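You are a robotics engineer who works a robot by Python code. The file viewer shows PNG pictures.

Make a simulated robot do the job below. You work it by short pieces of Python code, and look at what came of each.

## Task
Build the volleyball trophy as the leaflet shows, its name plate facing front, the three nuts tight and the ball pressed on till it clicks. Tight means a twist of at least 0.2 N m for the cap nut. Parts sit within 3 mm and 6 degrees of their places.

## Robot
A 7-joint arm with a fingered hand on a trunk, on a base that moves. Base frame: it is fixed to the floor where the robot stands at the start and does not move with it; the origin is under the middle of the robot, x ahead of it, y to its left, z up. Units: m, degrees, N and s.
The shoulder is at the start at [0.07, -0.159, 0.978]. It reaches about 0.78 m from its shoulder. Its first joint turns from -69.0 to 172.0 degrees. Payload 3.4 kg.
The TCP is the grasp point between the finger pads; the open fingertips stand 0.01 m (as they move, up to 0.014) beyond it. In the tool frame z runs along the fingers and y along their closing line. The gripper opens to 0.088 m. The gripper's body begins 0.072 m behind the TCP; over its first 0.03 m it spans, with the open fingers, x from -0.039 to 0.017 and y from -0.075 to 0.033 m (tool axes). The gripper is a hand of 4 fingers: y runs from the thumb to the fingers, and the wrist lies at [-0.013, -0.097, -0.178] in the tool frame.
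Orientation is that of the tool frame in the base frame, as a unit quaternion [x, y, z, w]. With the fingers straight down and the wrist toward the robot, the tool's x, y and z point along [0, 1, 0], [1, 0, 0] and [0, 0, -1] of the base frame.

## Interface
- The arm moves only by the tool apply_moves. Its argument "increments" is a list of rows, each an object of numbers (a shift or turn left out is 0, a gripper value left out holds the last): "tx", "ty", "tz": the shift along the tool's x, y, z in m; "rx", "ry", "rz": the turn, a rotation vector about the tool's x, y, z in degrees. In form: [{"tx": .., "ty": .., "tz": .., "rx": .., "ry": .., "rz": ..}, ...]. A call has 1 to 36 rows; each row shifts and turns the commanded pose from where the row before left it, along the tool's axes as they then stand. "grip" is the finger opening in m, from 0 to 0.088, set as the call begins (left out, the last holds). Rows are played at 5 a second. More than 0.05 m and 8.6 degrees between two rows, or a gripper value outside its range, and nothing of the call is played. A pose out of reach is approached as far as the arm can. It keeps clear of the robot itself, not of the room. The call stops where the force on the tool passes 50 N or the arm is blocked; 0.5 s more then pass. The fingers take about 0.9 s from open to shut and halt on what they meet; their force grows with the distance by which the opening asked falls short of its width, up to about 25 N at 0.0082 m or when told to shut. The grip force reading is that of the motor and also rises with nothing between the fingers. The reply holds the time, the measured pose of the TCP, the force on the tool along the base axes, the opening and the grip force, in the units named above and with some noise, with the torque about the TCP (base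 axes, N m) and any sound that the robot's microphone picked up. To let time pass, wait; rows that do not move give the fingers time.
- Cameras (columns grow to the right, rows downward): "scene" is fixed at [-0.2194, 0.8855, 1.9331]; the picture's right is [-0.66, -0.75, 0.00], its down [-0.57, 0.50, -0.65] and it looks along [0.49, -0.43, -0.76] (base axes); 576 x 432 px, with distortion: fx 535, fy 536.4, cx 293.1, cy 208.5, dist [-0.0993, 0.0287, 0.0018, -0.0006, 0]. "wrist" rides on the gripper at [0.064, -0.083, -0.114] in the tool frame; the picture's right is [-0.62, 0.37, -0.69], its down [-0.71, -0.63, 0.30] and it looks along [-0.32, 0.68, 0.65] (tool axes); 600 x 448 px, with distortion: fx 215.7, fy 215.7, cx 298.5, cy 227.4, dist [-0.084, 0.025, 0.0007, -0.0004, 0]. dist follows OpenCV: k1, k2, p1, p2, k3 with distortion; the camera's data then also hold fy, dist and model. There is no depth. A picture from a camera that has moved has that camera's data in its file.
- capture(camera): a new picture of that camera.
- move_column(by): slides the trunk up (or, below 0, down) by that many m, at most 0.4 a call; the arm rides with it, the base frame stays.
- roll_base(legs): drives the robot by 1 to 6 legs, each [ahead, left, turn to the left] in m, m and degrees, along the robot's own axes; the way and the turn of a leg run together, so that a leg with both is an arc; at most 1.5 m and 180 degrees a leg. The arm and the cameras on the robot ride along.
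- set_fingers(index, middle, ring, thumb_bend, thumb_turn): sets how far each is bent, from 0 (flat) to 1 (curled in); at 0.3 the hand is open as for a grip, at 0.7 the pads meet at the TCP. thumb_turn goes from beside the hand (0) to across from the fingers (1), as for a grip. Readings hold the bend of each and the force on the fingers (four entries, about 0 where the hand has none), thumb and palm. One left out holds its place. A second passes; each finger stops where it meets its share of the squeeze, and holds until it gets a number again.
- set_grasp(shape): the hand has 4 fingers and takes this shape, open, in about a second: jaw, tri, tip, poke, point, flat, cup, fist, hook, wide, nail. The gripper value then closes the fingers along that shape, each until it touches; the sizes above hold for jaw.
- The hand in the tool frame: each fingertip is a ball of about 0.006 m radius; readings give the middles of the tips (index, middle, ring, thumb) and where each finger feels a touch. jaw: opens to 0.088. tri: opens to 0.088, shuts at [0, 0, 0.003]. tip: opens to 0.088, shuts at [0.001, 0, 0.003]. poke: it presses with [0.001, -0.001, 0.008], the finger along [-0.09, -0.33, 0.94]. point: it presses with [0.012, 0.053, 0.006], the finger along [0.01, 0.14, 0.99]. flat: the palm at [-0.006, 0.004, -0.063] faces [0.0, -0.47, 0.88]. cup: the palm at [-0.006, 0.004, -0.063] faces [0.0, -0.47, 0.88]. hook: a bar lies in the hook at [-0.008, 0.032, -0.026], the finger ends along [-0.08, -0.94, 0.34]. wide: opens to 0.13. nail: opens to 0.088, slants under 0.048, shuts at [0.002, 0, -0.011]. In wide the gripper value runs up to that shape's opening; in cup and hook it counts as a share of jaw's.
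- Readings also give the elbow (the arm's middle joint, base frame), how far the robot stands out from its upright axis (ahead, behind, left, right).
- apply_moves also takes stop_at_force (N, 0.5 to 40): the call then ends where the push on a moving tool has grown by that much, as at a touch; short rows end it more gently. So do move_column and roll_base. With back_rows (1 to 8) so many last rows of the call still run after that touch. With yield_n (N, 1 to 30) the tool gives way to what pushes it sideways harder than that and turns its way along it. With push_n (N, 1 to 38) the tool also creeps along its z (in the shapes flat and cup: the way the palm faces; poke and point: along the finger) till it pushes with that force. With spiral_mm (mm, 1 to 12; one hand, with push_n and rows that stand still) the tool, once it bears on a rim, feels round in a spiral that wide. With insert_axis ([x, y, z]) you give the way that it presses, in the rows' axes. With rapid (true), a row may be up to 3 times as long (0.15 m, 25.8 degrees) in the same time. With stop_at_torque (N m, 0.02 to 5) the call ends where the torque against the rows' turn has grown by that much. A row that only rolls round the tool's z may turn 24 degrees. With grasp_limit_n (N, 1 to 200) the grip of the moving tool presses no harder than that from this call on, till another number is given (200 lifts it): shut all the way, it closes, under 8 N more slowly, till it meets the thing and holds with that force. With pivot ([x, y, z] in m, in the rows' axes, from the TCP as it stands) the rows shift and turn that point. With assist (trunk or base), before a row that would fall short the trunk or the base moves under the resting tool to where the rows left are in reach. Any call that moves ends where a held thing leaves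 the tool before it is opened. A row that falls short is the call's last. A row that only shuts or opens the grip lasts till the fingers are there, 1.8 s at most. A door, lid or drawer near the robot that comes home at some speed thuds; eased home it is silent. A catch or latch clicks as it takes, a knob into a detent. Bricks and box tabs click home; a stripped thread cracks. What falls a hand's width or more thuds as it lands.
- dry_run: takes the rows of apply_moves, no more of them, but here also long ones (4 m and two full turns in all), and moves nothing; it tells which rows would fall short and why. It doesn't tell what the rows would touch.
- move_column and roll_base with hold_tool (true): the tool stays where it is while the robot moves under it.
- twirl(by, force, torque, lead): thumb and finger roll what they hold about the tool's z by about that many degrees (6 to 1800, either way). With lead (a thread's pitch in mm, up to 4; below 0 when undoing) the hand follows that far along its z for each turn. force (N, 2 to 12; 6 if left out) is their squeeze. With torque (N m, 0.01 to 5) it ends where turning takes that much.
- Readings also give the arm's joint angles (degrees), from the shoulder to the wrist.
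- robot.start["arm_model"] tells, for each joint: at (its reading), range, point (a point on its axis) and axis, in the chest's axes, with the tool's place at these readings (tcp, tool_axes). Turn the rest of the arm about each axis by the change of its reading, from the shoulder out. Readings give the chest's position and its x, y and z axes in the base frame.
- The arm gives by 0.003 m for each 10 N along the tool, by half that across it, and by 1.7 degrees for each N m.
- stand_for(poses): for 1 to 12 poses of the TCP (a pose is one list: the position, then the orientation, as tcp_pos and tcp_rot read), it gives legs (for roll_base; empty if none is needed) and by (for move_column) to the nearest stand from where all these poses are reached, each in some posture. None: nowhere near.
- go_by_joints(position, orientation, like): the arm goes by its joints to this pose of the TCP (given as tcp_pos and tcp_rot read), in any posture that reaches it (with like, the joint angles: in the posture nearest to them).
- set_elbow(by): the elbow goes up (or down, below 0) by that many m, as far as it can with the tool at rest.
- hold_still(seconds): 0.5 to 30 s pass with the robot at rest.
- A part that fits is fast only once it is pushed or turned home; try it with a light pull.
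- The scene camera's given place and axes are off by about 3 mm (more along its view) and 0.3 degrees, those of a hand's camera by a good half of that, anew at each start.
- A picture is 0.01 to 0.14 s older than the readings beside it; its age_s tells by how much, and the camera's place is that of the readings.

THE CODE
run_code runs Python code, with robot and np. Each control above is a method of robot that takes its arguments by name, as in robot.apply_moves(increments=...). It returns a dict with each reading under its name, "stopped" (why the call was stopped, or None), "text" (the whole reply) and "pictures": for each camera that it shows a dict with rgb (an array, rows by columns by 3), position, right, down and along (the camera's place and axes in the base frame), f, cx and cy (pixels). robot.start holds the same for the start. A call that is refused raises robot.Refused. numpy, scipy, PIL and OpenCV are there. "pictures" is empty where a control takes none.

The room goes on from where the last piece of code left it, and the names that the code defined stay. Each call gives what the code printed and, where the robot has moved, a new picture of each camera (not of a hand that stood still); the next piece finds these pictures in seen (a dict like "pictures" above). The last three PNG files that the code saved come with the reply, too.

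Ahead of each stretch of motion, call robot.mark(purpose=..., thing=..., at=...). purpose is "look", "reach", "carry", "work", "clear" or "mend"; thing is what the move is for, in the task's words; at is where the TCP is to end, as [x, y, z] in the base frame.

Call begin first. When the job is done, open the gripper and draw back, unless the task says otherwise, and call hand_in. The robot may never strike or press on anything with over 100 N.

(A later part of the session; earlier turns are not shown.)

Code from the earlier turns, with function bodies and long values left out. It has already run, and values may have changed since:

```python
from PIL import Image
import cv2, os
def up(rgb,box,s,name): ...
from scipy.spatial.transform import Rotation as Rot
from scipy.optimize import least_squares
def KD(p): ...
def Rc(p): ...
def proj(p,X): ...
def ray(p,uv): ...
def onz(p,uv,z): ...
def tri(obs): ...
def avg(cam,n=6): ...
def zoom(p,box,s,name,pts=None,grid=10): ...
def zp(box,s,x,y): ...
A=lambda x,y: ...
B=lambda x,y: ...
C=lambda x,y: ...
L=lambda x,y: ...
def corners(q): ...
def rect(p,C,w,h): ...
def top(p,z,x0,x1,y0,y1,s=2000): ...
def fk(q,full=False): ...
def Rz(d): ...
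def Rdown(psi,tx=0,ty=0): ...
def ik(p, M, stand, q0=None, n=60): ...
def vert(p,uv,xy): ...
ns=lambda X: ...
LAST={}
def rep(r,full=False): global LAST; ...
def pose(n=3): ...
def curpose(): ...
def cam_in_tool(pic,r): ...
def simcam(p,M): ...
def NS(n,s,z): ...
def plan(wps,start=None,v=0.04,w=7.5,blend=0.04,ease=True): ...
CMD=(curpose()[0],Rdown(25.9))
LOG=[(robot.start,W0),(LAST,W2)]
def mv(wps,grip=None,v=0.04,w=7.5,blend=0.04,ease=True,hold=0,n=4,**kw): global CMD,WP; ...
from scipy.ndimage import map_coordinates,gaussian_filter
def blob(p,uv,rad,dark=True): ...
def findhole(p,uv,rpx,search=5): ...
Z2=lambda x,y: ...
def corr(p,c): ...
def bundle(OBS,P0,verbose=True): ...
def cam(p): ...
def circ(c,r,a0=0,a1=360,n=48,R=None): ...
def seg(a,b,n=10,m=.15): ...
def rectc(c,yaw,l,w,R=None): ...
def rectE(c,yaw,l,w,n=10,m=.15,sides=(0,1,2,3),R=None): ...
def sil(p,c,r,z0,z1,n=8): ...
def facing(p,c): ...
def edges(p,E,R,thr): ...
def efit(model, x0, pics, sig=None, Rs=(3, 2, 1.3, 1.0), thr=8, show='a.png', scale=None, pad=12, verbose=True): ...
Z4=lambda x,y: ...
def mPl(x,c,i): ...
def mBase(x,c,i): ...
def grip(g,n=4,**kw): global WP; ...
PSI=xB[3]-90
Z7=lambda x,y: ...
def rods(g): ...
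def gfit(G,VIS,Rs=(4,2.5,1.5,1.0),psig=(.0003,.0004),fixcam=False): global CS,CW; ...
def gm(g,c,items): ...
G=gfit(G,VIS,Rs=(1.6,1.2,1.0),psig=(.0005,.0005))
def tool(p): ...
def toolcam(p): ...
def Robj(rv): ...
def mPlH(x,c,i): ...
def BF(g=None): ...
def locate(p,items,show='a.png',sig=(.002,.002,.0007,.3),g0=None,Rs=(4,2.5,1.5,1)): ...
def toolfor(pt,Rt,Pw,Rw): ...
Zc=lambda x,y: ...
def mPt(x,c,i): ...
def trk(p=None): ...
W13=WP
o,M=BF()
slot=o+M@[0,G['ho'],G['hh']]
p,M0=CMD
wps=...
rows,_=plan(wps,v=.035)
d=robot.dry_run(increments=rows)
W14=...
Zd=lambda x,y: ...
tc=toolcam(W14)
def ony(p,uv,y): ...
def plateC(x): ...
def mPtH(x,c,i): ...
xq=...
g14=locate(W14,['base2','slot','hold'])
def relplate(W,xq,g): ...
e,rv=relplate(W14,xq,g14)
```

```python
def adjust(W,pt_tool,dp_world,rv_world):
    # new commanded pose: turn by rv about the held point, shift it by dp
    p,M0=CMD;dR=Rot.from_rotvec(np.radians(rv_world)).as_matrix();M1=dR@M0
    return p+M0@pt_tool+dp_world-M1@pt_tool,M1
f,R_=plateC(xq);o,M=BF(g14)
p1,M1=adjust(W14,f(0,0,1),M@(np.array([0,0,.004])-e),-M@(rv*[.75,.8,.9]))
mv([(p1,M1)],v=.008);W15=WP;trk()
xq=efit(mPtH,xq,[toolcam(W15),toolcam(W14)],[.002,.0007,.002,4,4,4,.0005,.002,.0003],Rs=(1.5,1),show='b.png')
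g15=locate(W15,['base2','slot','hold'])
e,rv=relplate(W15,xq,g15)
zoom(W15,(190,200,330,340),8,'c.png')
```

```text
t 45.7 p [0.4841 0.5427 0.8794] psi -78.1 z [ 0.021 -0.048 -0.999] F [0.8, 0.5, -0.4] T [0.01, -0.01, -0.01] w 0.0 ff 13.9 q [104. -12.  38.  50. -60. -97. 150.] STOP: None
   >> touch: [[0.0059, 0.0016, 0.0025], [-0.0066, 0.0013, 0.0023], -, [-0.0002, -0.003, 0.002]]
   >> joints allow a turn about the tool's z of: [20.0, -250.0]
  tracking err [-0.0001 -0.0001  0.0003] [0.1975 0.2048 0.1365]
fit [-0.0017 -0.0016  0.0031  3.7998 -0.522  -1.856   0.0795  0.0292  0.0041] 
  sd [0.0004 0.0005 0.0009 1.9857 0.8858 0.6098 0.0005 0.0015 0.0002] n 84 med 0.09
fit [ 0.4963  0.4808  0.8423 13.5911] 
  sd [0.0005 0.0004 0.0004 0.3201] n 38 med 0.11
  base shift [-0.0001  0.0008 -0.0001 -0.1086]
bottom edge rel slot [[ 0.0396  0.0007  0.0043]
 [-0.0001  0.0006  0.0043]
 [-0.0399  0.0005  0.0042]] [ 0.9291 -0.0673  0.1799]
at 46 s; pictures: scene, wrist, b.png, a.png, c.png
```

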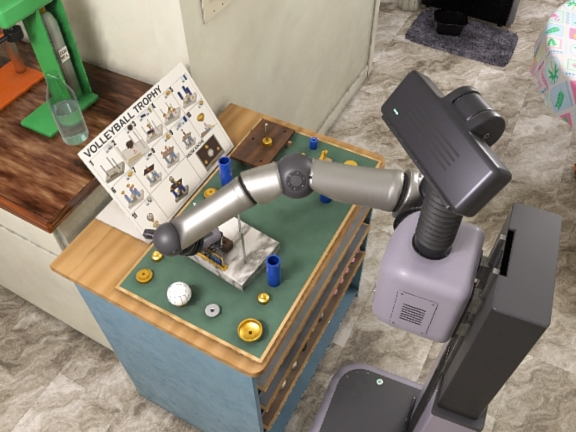

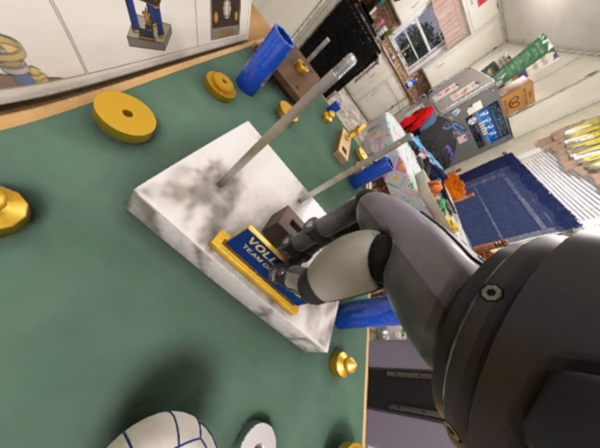

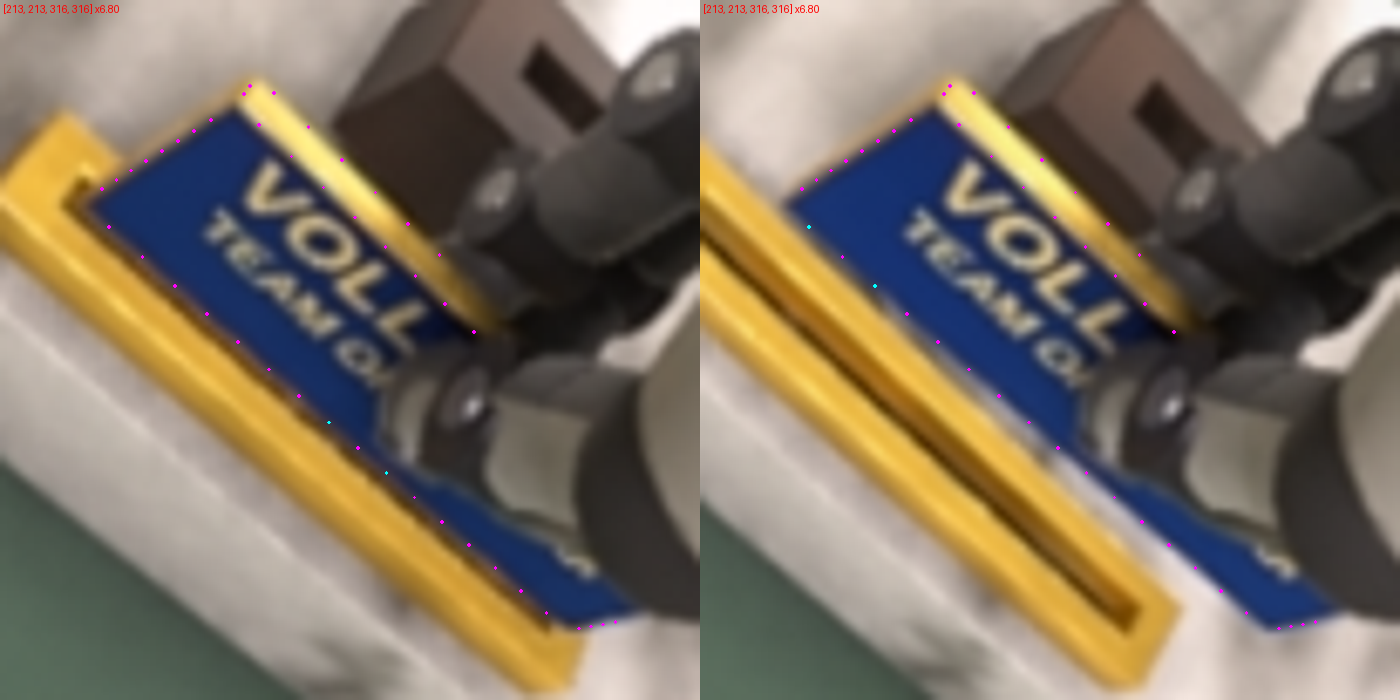

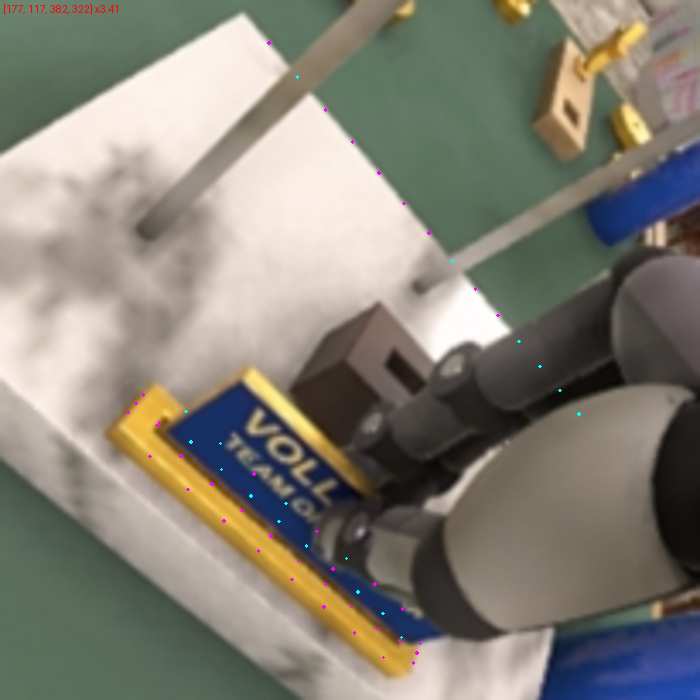

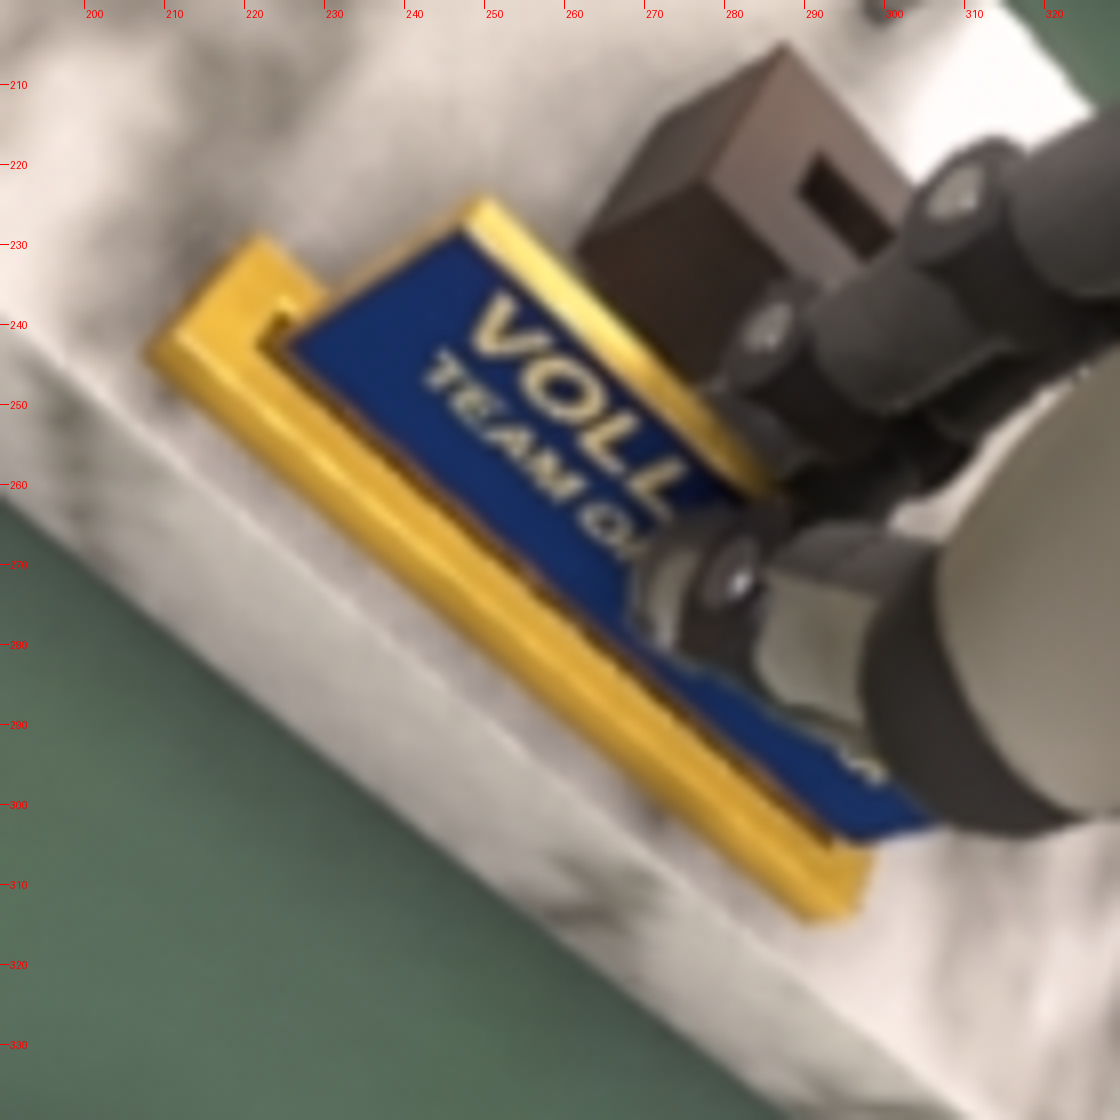

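```python
f,R_=plateC(xq);o,M=BF(g15)
p1,M1=adjust(W15,f(0,0,1),M@np.array([.0005,-.0007,-.002]),M@np.array([0,0,-.3]))
def stopfix(old):
    # after a force stop the command lies on the row's line: keep its turn, take the place from the camera pose
    global CMD
    if LAST['stopped']: CMD=(tool(WP)[0]-TE,old)
TE=trk()[0]
mv([(p1,M1),(p1+[0,0,-.013],M1)],v=.002,blend=.0005,ease=False,stop_at_force=3.5);stopfix(M1);W16=WP
e,rv=relplate(W16,xq,g15);print(LAST['finger forces'])
zoom(W16,(190,200,330,340),8,'c.png')
```

```text
tracking err [-0.0001 -0.0001  0.0003] [0.1975 0.2048 0.1365]
t 47.4 p [0.4844 0.5426 0.8746] psi -78.5 z [ 0.017 -0.049 -0.999] F [-0.1, -0.5, -0.4] T [-0.01, 0.0, 0.02] w 0.0 ff 13.7 q [103. -12.  37.  49. -60. -96. 150.] STOP: stopped in row 6: the force on the tool changed by as much as was asked; the commanded pose now lies on the row's line, as far along as the tool got
   >> touch: [[0.0062, 0.0011, 0.0033], [-0.0084, 0.0008, 0.0034], -, [0.0002, -0.0036, 0.0016]]
   >> joints allow a turn about the tool's z of: [20.0, -250.0]
   >> stopped in row 6: the force on the tool changed by as much as was asked; the commanded pose now lies on the row's line, as far along as the tool got
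bottom edge rel slot [[ 0.0416 -0.0002  0.0001]
 [ 0.0019 -0.0001  0.0001]
 [-0.0379  0.      0.0001]] [ 0.9138  0.0154 -0.1728]
[7.6, 5.5, 0.1, 0.1, 12.9, 0.0]
at 47 s; pictures: scene, wrist, c.png
```

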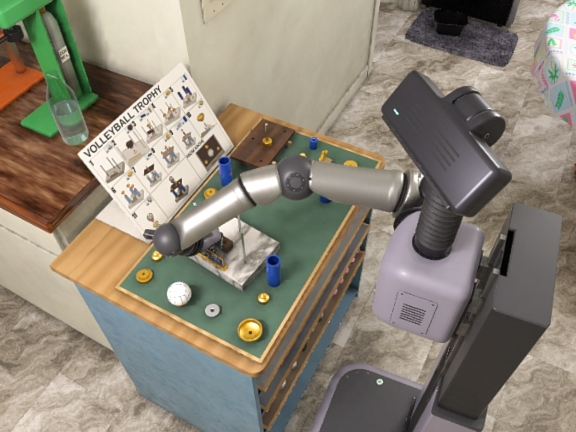

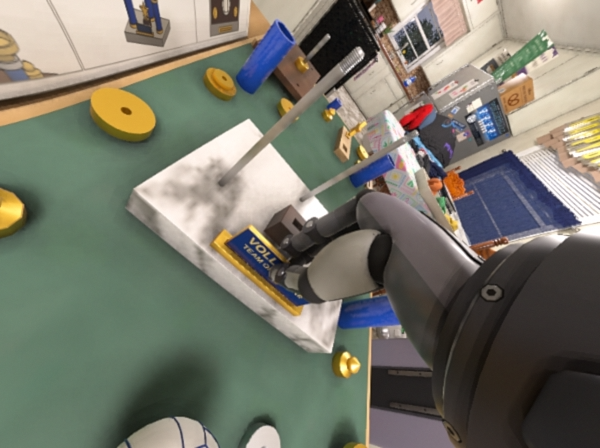

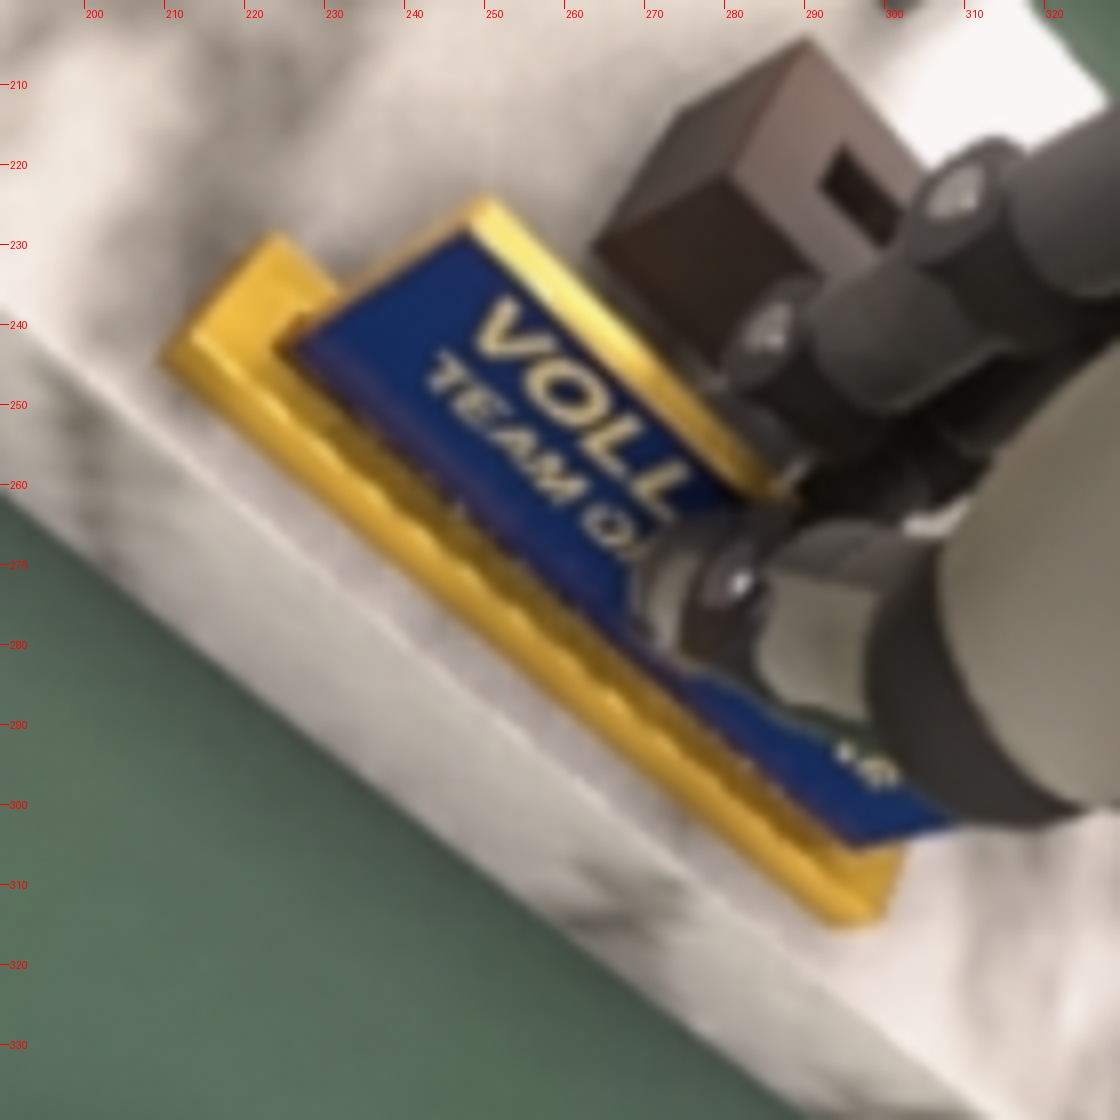

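```python
xq2=efit(mPtH,xq,[toolcam(W16)],[.001,.0005,.001,2,2,2,.0002,.0003,.0003],Rs=(1.5,1),show=None)
def mHold(x,c,i):
    o=x[:3];M=Rz(x[3]);t=rectc(o,x[3],x[4],x[5]);b=rectc(o-[0,0,x[6]],x[3],x[4],x[5])
    E=[seg(t[3],t[0],5),seg(b[0],b[1],14,.05),seg(t[2]*.3+t[1]*.7,t[1],3,.2) if i else seg(t[2],t[1],4,.2),seg(t[3],t[3]*.9+t[2]*.1,3,.2) if i else seg(t[3],t[2],12,.05)]
    if i==0: E+=[rectE(o,x[3],x[7],x[8],8,.1,(0,2)),rectE(o,x[3],x[7],x[8],2,.35,(1,3))]
    return np.vstack(E)
o,M=BF(g14)
xH=efit(mHold,[*(o+M@[0,G['ho'],G['hh']]),13.7,.0937,.0142,.008,.0808,.0043],[W14],[.002,.002,.0003,.3,.001,.001,.001,.001,.0005],Rs=(2,1.2,1),show='a.png')
for W_,x_ in [(W15,xq),(W16,xq2)]:
    xH2=efit(lambda x,c,i:mHold(x,c,1),xH,[W_],[.002,.002,.0003,.3]+[1e-6]*5,Rs=(2.5,1.5,1),show='b.png')
    f,R_=plateC(x_);tp,tM=tool(W_);print(np.array([Rz(-xH2[3])@(tp+tM@f(a,0,1)-xH2[:3]) for a in (1,0,-1)]))
zoom(W16,(200,220,310,320),11,'c.png',pts=proj(cam(W16),rectE(xH2[:3],xH2[3],xH2[7],xH2[8],6,0)[:,:3]))
```

```text
fit [-0.0019 -0.0016  0.0031  5.8772 -0.4036 -2.3456  0.0795  0.0293  0.0041] 
  sd [0.0003 0.0004 0.0006 0.9654 0.616  0.4975 0.0002 0.0003 0.0003] n 44 med 0.1
fit [ 0.482   0.5435  0.8502 13.731   0.0935  0.0144  0.0067  0.081   0.0048] 
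  sd [0.0002 0.0002 0.0003 0.1921 0.0004 0.0005 0.0009 0.0006 0.0003] n 55 med 0.06
fit [ 0.4811  0.543   0.8502 13.6335  0.0935  0.0144  0.0067  0.081   0.0048] 
  sd [0.0002 0.0002 0.0003 0.2796 0.     0.     0.     0.     0.    ] n 25 med 0.07
[[ 0.0398  0.0009  0.0043]
 [ 0.      0.0008  0.0043]
 [-0.0397  0.0007  0.0042]]
fit [ 0.4824  0.5438  0.8501 13.7315  0.0935  0.0144  0.0067  0.081   0.0048] 
  sd [0.0002 0.0002 0.0003 0.2041 0.     0.     0.     0.     0.    ] n 25 med 0.06
[[ 0.0401  0.0006  0.0003]
 [ 0.0003  0.0005  0.0002]
 [-0.0394  0.0003  0.0001]]
at 47 s; pictures: a.png, b.png, c.png
```

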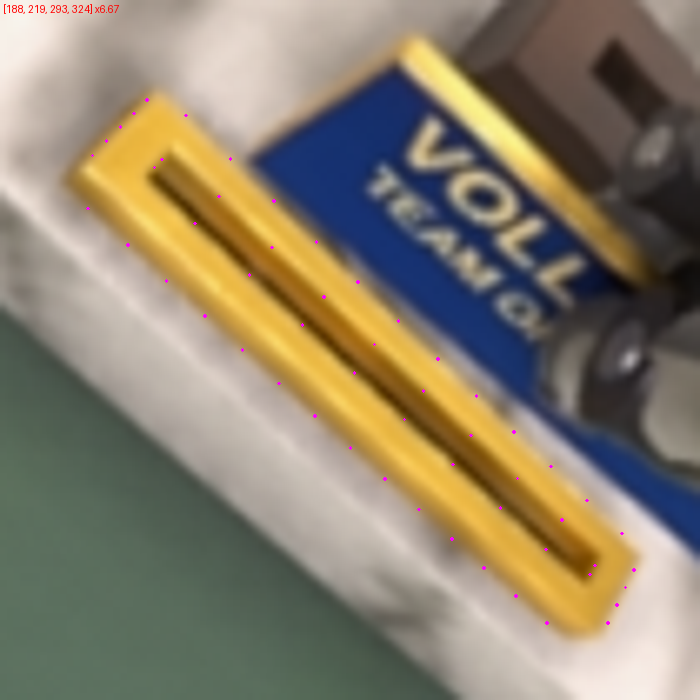

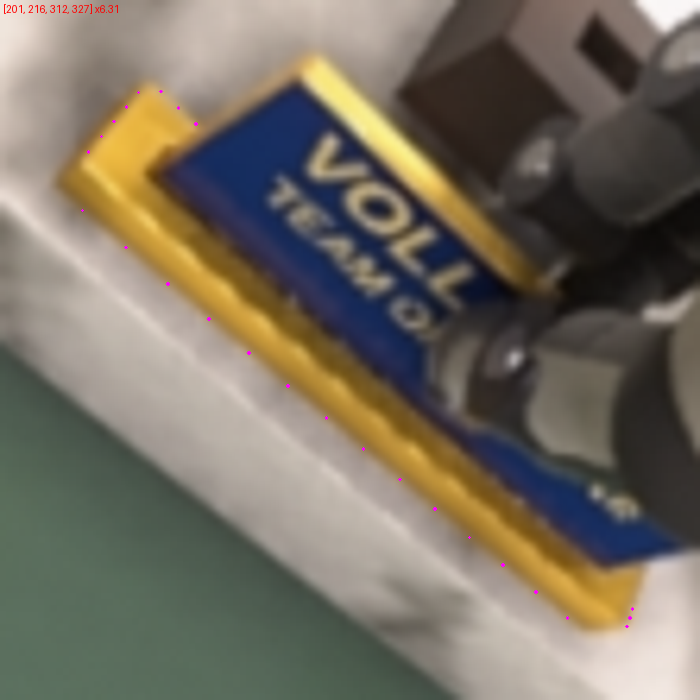

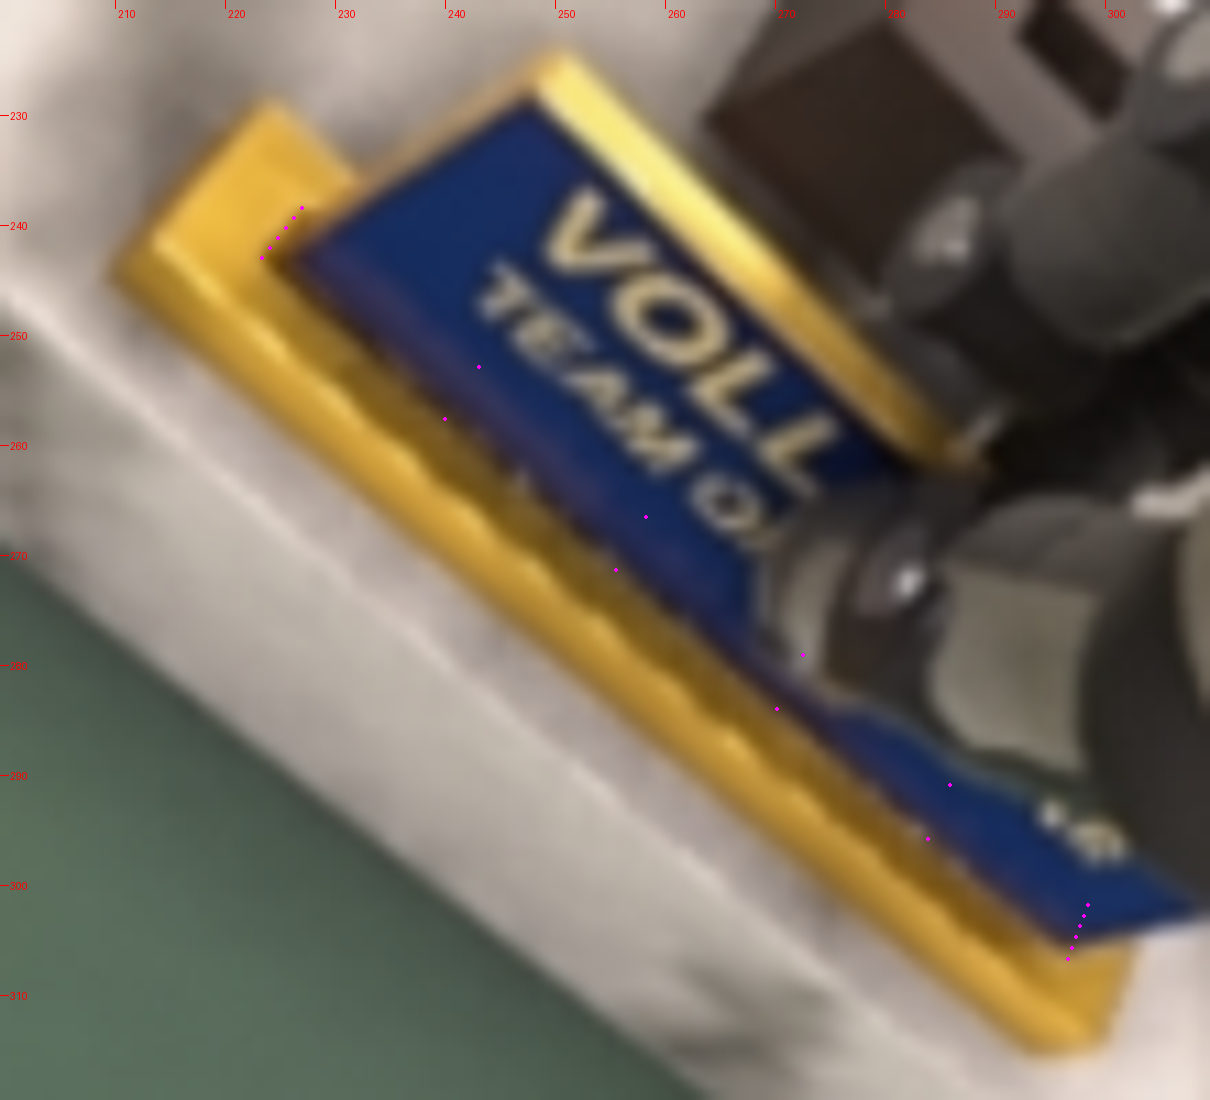

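```python
robot.mark(purpose='work',thing='name plate',at=[0.484,0.543,0.868])
def shift(dp,**kw):
    p,M0=CMD;return mv([(p+np.array(dp),M0)],ease=False,blend=1e-5,**kw)
def feel(push=5,spiral=2.5,rows=4,n=4,**kw):
    global CMD,WP
    M0=CMD[1];ax=M0.T@[0,0,-1.]
    if spiral: kw['spiral_mm']=spiral
    r=rep(robot.apply_moves(increments=[{'tx':0.0}]*rows,push_n=push,insert_axis=[float(a) for a in ax],**kw));WP=avg('wrist',n)
    LOG.append(({k:v for k,v in r.items() if k!='pictures'},{k:v for k,v in WP.items() if k!='rgb'}))
    CMD=((tool(WP)[0]+np.array(r['tcp_pos']))/2-TE,M0);return r
shift(M@[.0002,.0008,.0003])
feel(5,2.5);W17=WP
xH2=efit(lambda x,c,i:mHold(x,c,1),xH,[W17],[.002,.002,.0003,.3]+[1e-6]*5,Rs=(2.5,1.5,1),show=None)
f,R_=plateC(xq);tp,tM=tool(W17);print(np.array([Rz(-xH2[3])@(tp+tM@f(a,0,1)-xH2[:3]) for a in (1,0,-1)]))
zoom(W17,(190,200,330,340),8,'c.png')
```

```text
t 47.6 p [0.4844 0.5427 0.8746] psi -78.5 z [ 0.017 -0.049 -0.999] F [-0.1, -0.4, 1.0] T [-0.02, 0.0, -0.01] w 0.0 ff 14.3 q [103. -12.  37.  49. -60. -96. 150.] STOP: None
   >> touch: [[0.0061, 0.0013, 0.0037], [-0.0083, 0.0013, 0.0037], -, [0.0004, -0.0033, 0.0016]]
   >> joints allow a turn about the tool's z of: [20.0, -250.0]
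t 64.7 p [0.484  0.5379 0.8688] psi -78.6 z [ 0.034 -0.035 -0.999] F [1.1, 0.9, 2.4] T [0.01, -0.01, 0.01] w 0.0 ff 13.7 q [105. -12.  34.  52. -57. -93. 151.] STOP: None
   >> mean force: [-0.36, 0.35, 2.75]
   >> touch: [[0.0071, 0.0003, 0.0035], [-0.0075, 0.0011, 0.0032], -, [-0.0003, -0.0024, 0.0031]]
   >> joints allow a turn about the tool's z of: [30.0, -260.0]
   >> the tool went since the first touch: [-0.0014, -0.004, -0.0044]
fit [ 0.4818  0.5436  0.8502 13.6914  0.0935  0.0144  0.0067  0.081   0.0048] 
  sd [0.0002 0.0002 0.0003 0.2094 0.     0.     0.     0.     0.    ] n 25 med 0.05
[[ 0.0383 -0.0035 -0.0039]
 [-0.0014 -0.0032 -0.0045]
 [-0.0412 -0.003  -0.005 ]]
at 65 s; pictures: scene, wrist, c.png
```

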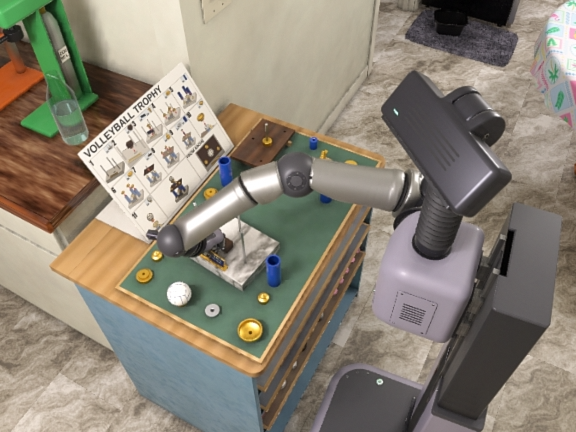

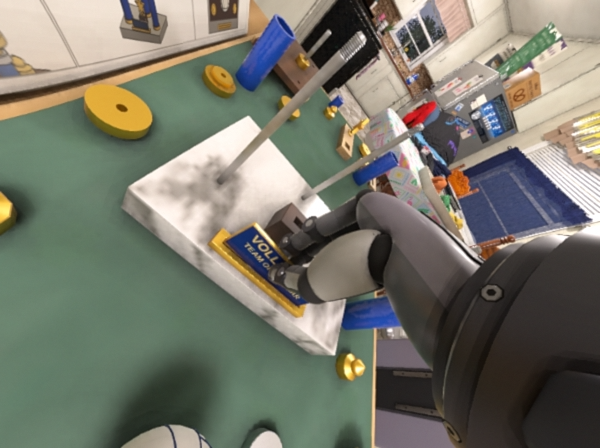

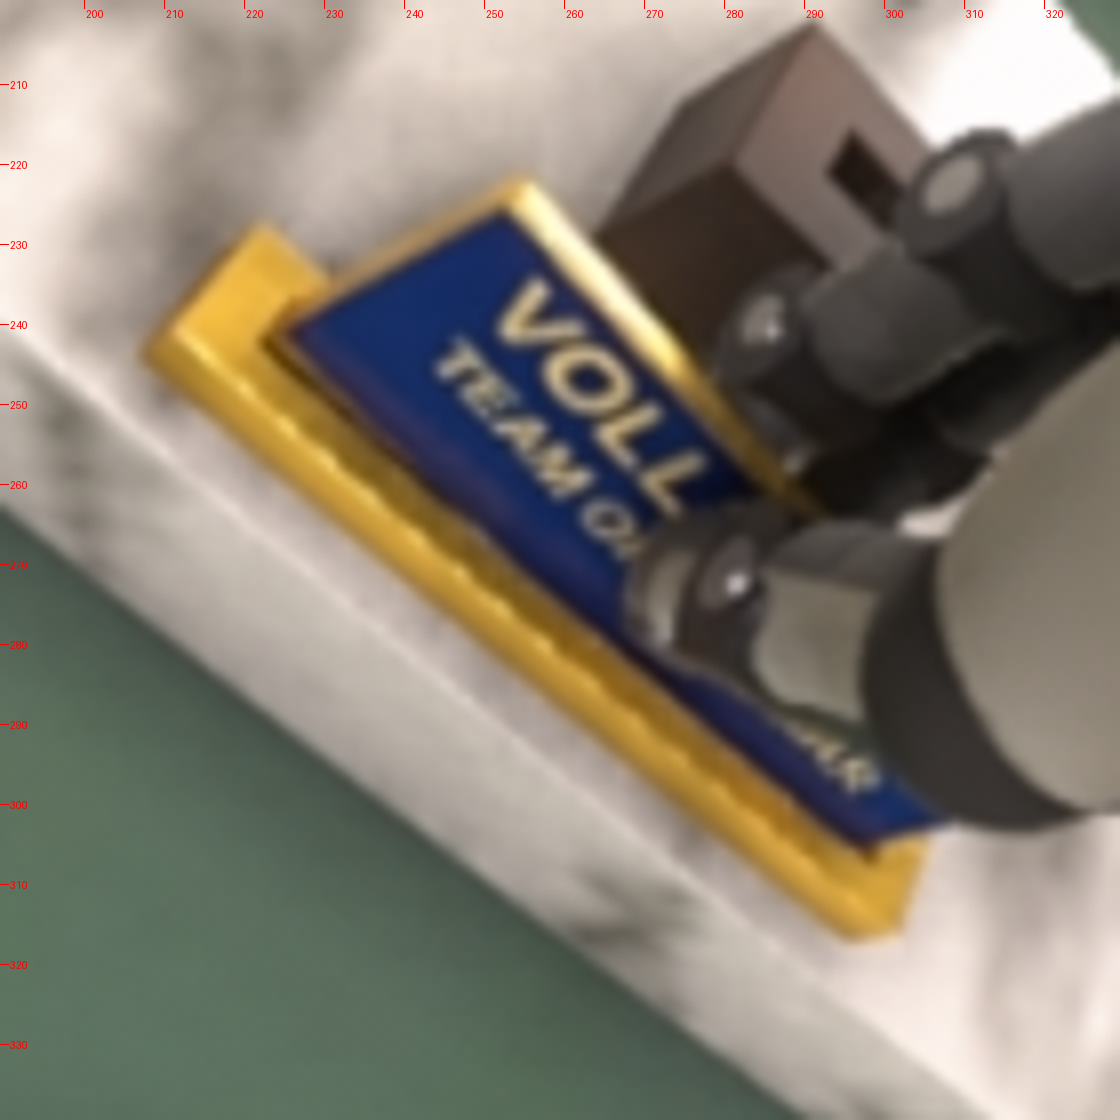

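```python
Ze=lambda x,y:zp((190,200),8,x,y)
def fitpts(W,pts,x0,sig):
    tc=toolcam(W);x0=np.array(x0);sig=np.array(sig)
    def res(y):
        x=x0+y*sig;f,R_=plateC(x);return np.r_[np.concatenate([(proj(tc,f(*k))-u)/.4 for k,u in pts.items()]),y]
    r=least_squares(res,np.zeros(len(x0)));return x0+r.x*sig
x17=fitpts(W17,{(1,1,0):Ze(500,208),(1,1,1):Ze(282,337),(-1,1,1):Ze(870,846),(1,-1,0):Ze(522,175)},xq,[.003,.0008,.004,15,4,4,.0001,.0002,.0002]);print(x17)
x17=efit(mPtH,x17,[toolcam(W17)],[.001,.0005,.001,5,2,2,.0002,.0002,.0002],Rs=(1,.8),show='a.png')
f,R_=plateC(x17);tp,tM=tool(W17);print(np.array([Rz(-xH2[3])@(tp+tM@f(a,b,1)-xH2[:3]) for a in (1,-1) for b in (1,-1)]),np.degrees(Rot.from_matrix(Rz(-xH2[3])@tM@R_).as_rotvec()))
print(LAST['fingertips'],LAST['finger forces'])
zoom(W17,(200,220,310,320),11,'c.png',pts=proj(cam(W17),rectE(xH2[:3],xH2[3],xH2[7],xH2[8],6,0)[:,:3]))
S=avg('scene',8);zoom(S,(180,225,250,285),14,'b.png')
```

```text
[-0.0011 -0.0021 -0.002   7.9769  1.2976 -3.674   0.0795  0.0292  0.0041]
fit [-0.0008 -0.0022 -0.0021  7.4943  0.9823 -3.5116  0.0795  0.0292  0.0041] 
  sd [0.0003 0.0005 0.0007 1.0835 0.7107 0.4805 0.0002 0.0002 0.0002] n 27 med 0.18
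[[ 0.0396  0.0019  0.0026]
 [ 0.0397 -0.0022  0.0023]
 [-0.0398  0.0001 -0.0007]
 [-0.0397 -0.0039 -0.0011]] [ 5.0966 -2.3595  1.3593]
[[0.0069, 0.004, 0.0046], [-0.0071, 0.0039, 0.0035], [-0.0208, -0.0039, -0.0548], [-0.0005, -0.0073, 0.0019]] [7.3, 5.8, 0.0, 0.0, 14.2, 0.0]
at 65 s; pictures: a.png, c.png, b.png
```

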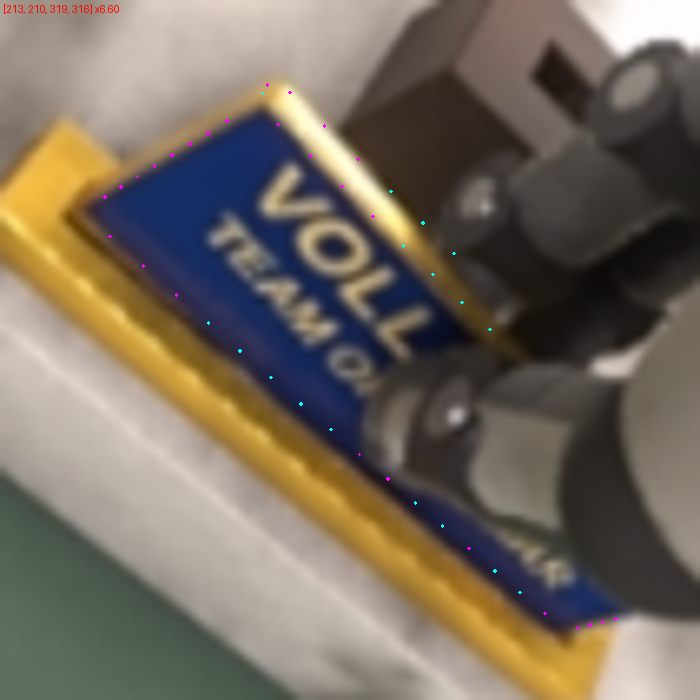

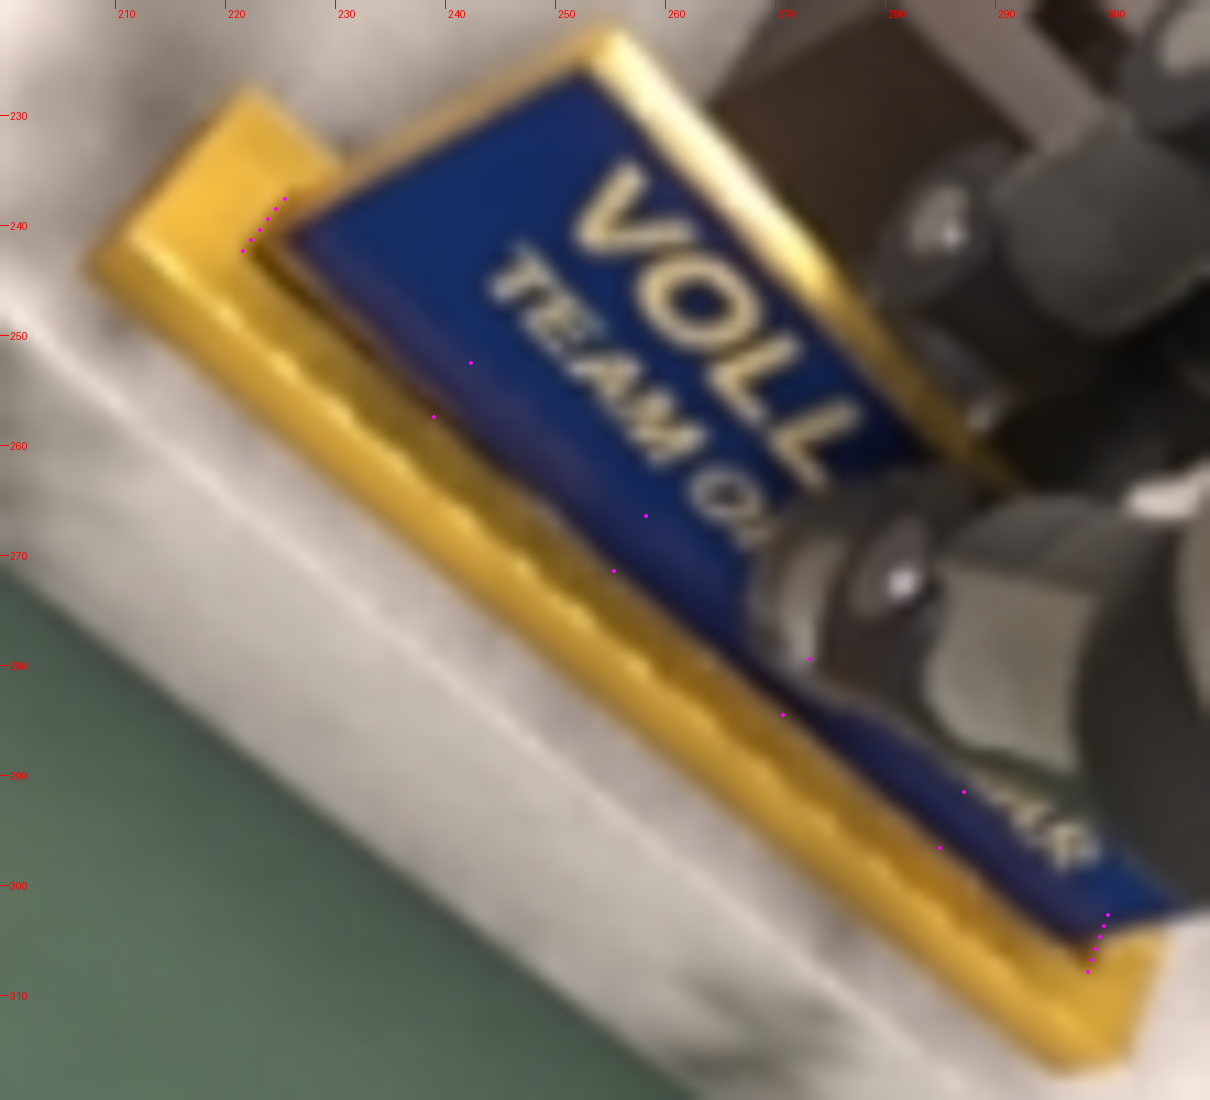

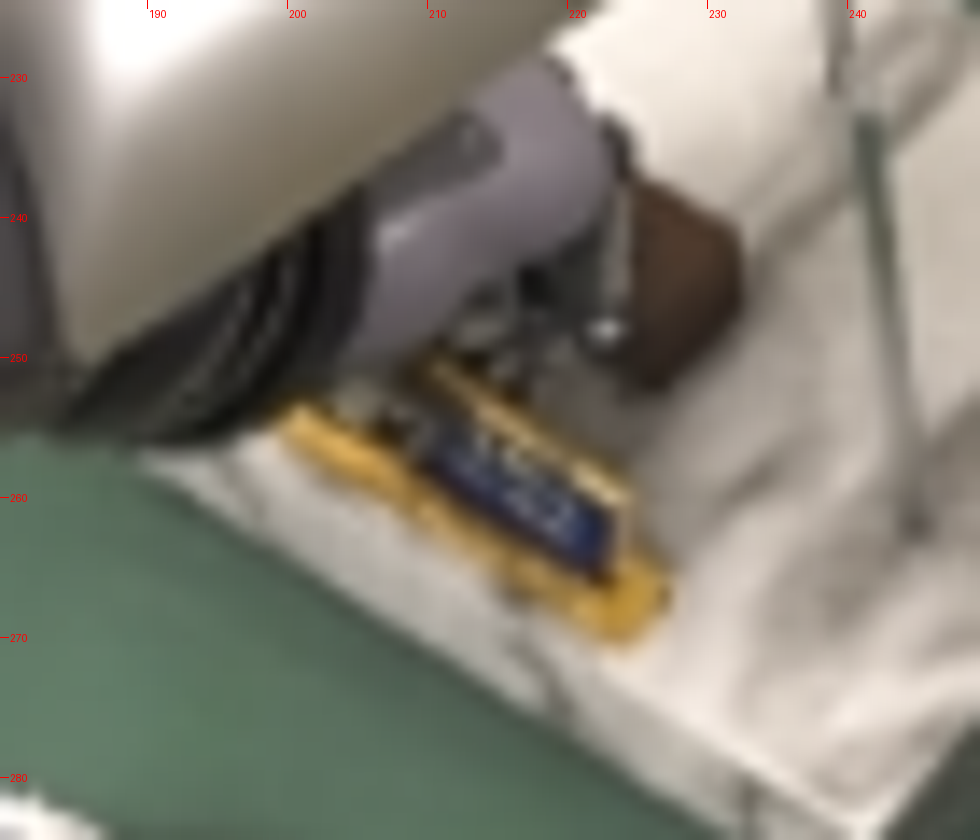

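```python
def faceuv(W,x,ab):
    f,R_=plateC(x);return proj(toolcam(W),np.array([f(a,1,b) for a,b in ab]))
aa,bb=np.meshgrid(np.linspace(1.08,-1.08,110),np.linspace(-.1,1.15,48));AB=np.c_[aa.ravel(),bb.ravel()]
def samp(W,uv,s=0): 
    g=W['rgb'].astype(float)[...,0]
    if s: g=gaussian_filter(g,s)
    return map_coordinates(g,[uv[:,1],uv[:,0]],order=3)
def facergb(W,x):
    uv=faceuv(W,x,AB).reshape(48,110,2).astype(np.float32);return cv2.resize(cv2.remap(W['rgb'],uv[...,0],uv[...,1],cv2.INTER_CUBIC),None,fx=8,fy=8,interpolation=cv2.INTER_CUBIC)
msk=((AB[:,0]>.28)&(AB[:,0]<.95)&(AB[:,1]>.08)&(AB[:,1]<.78))
def align(W,x0,Wref=W15,xref=xq):
    x0=np.array(x0);sig=np.array([.003,.0007,.004,15,4,4]);y=np.zeros(6)
    for s in (1.5,.8,.4):
        ref=samp(Wref,faceuv(Wref,xref,AB[msk]),s);ref=(ref-ref.mean())/ref.std()
        def res(y):
            x=x0.copy();x[:6]+=y*sig;v=samp(W,faceuv(W,x,AB[msk]),s);v=(v-v.mean())/v.std()
            return np.r_[(v-ref)*.7,y]
        y=least_squares(res,y).x
    x=x0.copy();x[:6]+=y*sig;return x
x17b=align(W17,x17);print(x17b)
x13=align(W13,xq);print('as it stood in its holder',x13)
Image.fromarray(np.vstack([facergb(W15,xq),facergb(W17,x17b),facergb(W13,x13)])).save('a.png')
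f,R_=plateC(x17b);tp,tM=tool(W17);print(np.array([Rz(-xH2[3])@(tp+tM@f(a,b,1)-xH2[:3]) for a in (1,-1) for b in (1,-1)]),np.degrees(Rot.from_matrix(Rz(-xH2[3])@tM@R_).as_rotvec()))
```

```text
[-0.0015 -0.0019  0.0018  8.975   4.5604 -1.7984  0.0795  0.0292  0.0041]
as it stood in its holder [-0.0014 -0.0014  0.0025 -0.6249  0.928  -1.502   0.0795  0.0292  0.0041]
[[ 0.0402  0.0006  0.0014]
 [ 0.0402 -0.0034  0.0009]
 [-0.0389  0.0015 -0.0069]
 [-0.0389 -0.0026 -0.0074]] [ 6.5278 -5.998  -0.2605]
at 65 s; pictures: a.png
```

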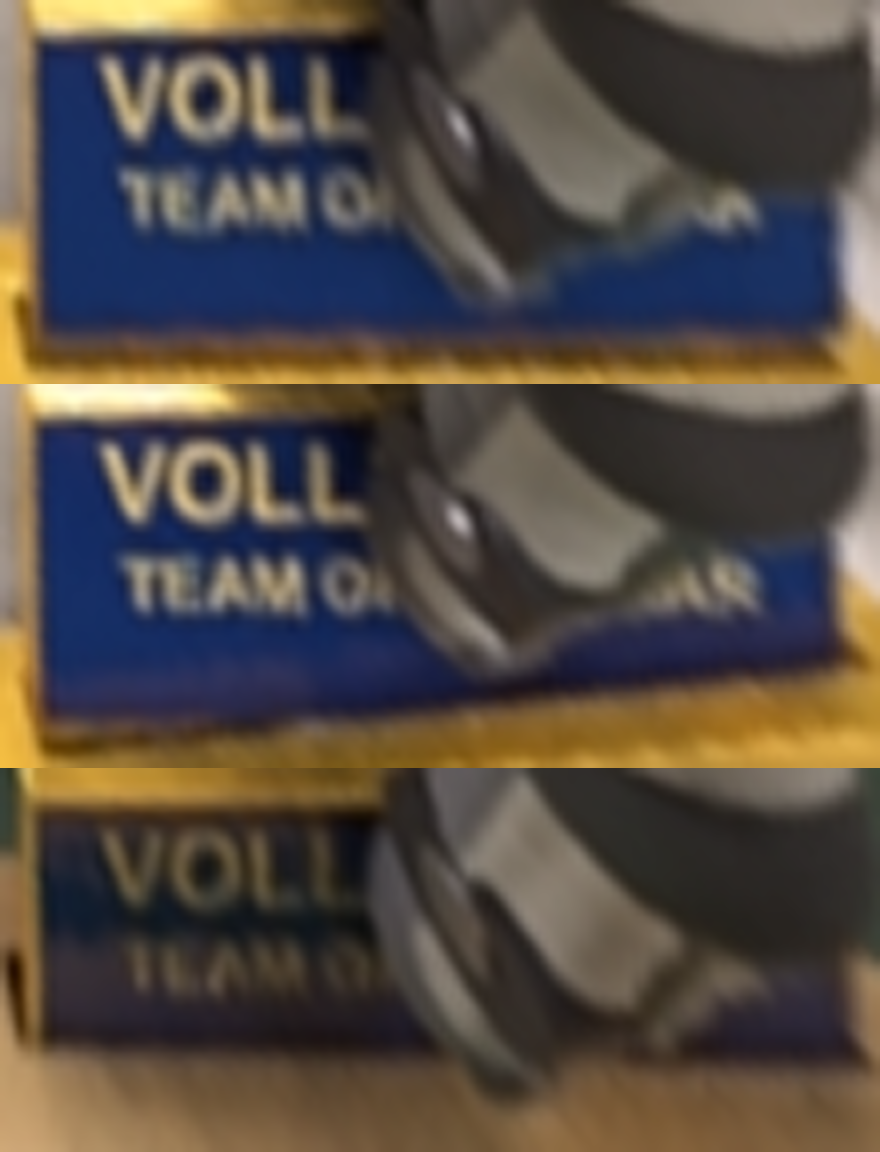

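```python
robot.mark(purpose='mend',thing='name plate',at=[0.484,0.543,0.868])
Mh=Rz(xH2[3])
p1,M1=adjust(W17,f(-1,0,1),Mh@[-.0002,.0004,.0005],Mh@[-5.5,0,1.9])
mv([(p1,M1)],v=.002,w=1.5,ease=False,hold=1,stop_at_force=6);stopfix(M1);W18=WP
def platestate(W,x0):
    x=align(W,x0);h=efit(lambda x,c,i:mHold(x,c,1),xH,[W],[.002,.002,.0003,.3]+[1e-6]*5,Rs=(2.5,1.5,1),show=None,verbose=False)
    f,R_=plateC(x);tp,tM=tool(W);print(x);print(np.array([Rz(-h[3])@(tp+tM@f(a,0,1)-h[:3]) for a in (1,-1)]),np.degrees(Rot.from_matrix(Rz(-h[3])@tM@R_).as_rotvec()))
    zoom(W,(200,210,320,325),10,'c.png',pts=proj(cam(W),rectE(h[:3],h[3],h[7],h[8],6,0)[:,:3]));return x
x18=platestate(W18,x17b)
```

```text
t 66.2 p [0.4813 0.5425 0.8703] psi -76.6 z [ 0.057 -0.128 -0.99 ] F [1.4, -0.1, 0.1] T [-0.02, -0.03, 0.01] w 0.0 ff 13.7 q [102. -17.  32.  46. -59. -98. 149.] STOP: None
   >> touch: [[0.0074, 0.0011, 0.0033], [-0.0072, 0.0018, 0.0028], -, [0.0008, -0.0023, 0.0027]]
   >> joints allow a turn about the tool's z of: [20.0, -130.0]
[-0.0014 -0.0016  0.0025  4.7439  3.6223 -0.6631  0.0795  0.0292  0.0041]
[[ 0.0394 -0.0003 -0.0002]
 [-0.0398 -0.0014 -0.0072]] [-3.1412 -5.0515  0.6318]
at 66 s; pictures: scene, wrist, c.png
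```

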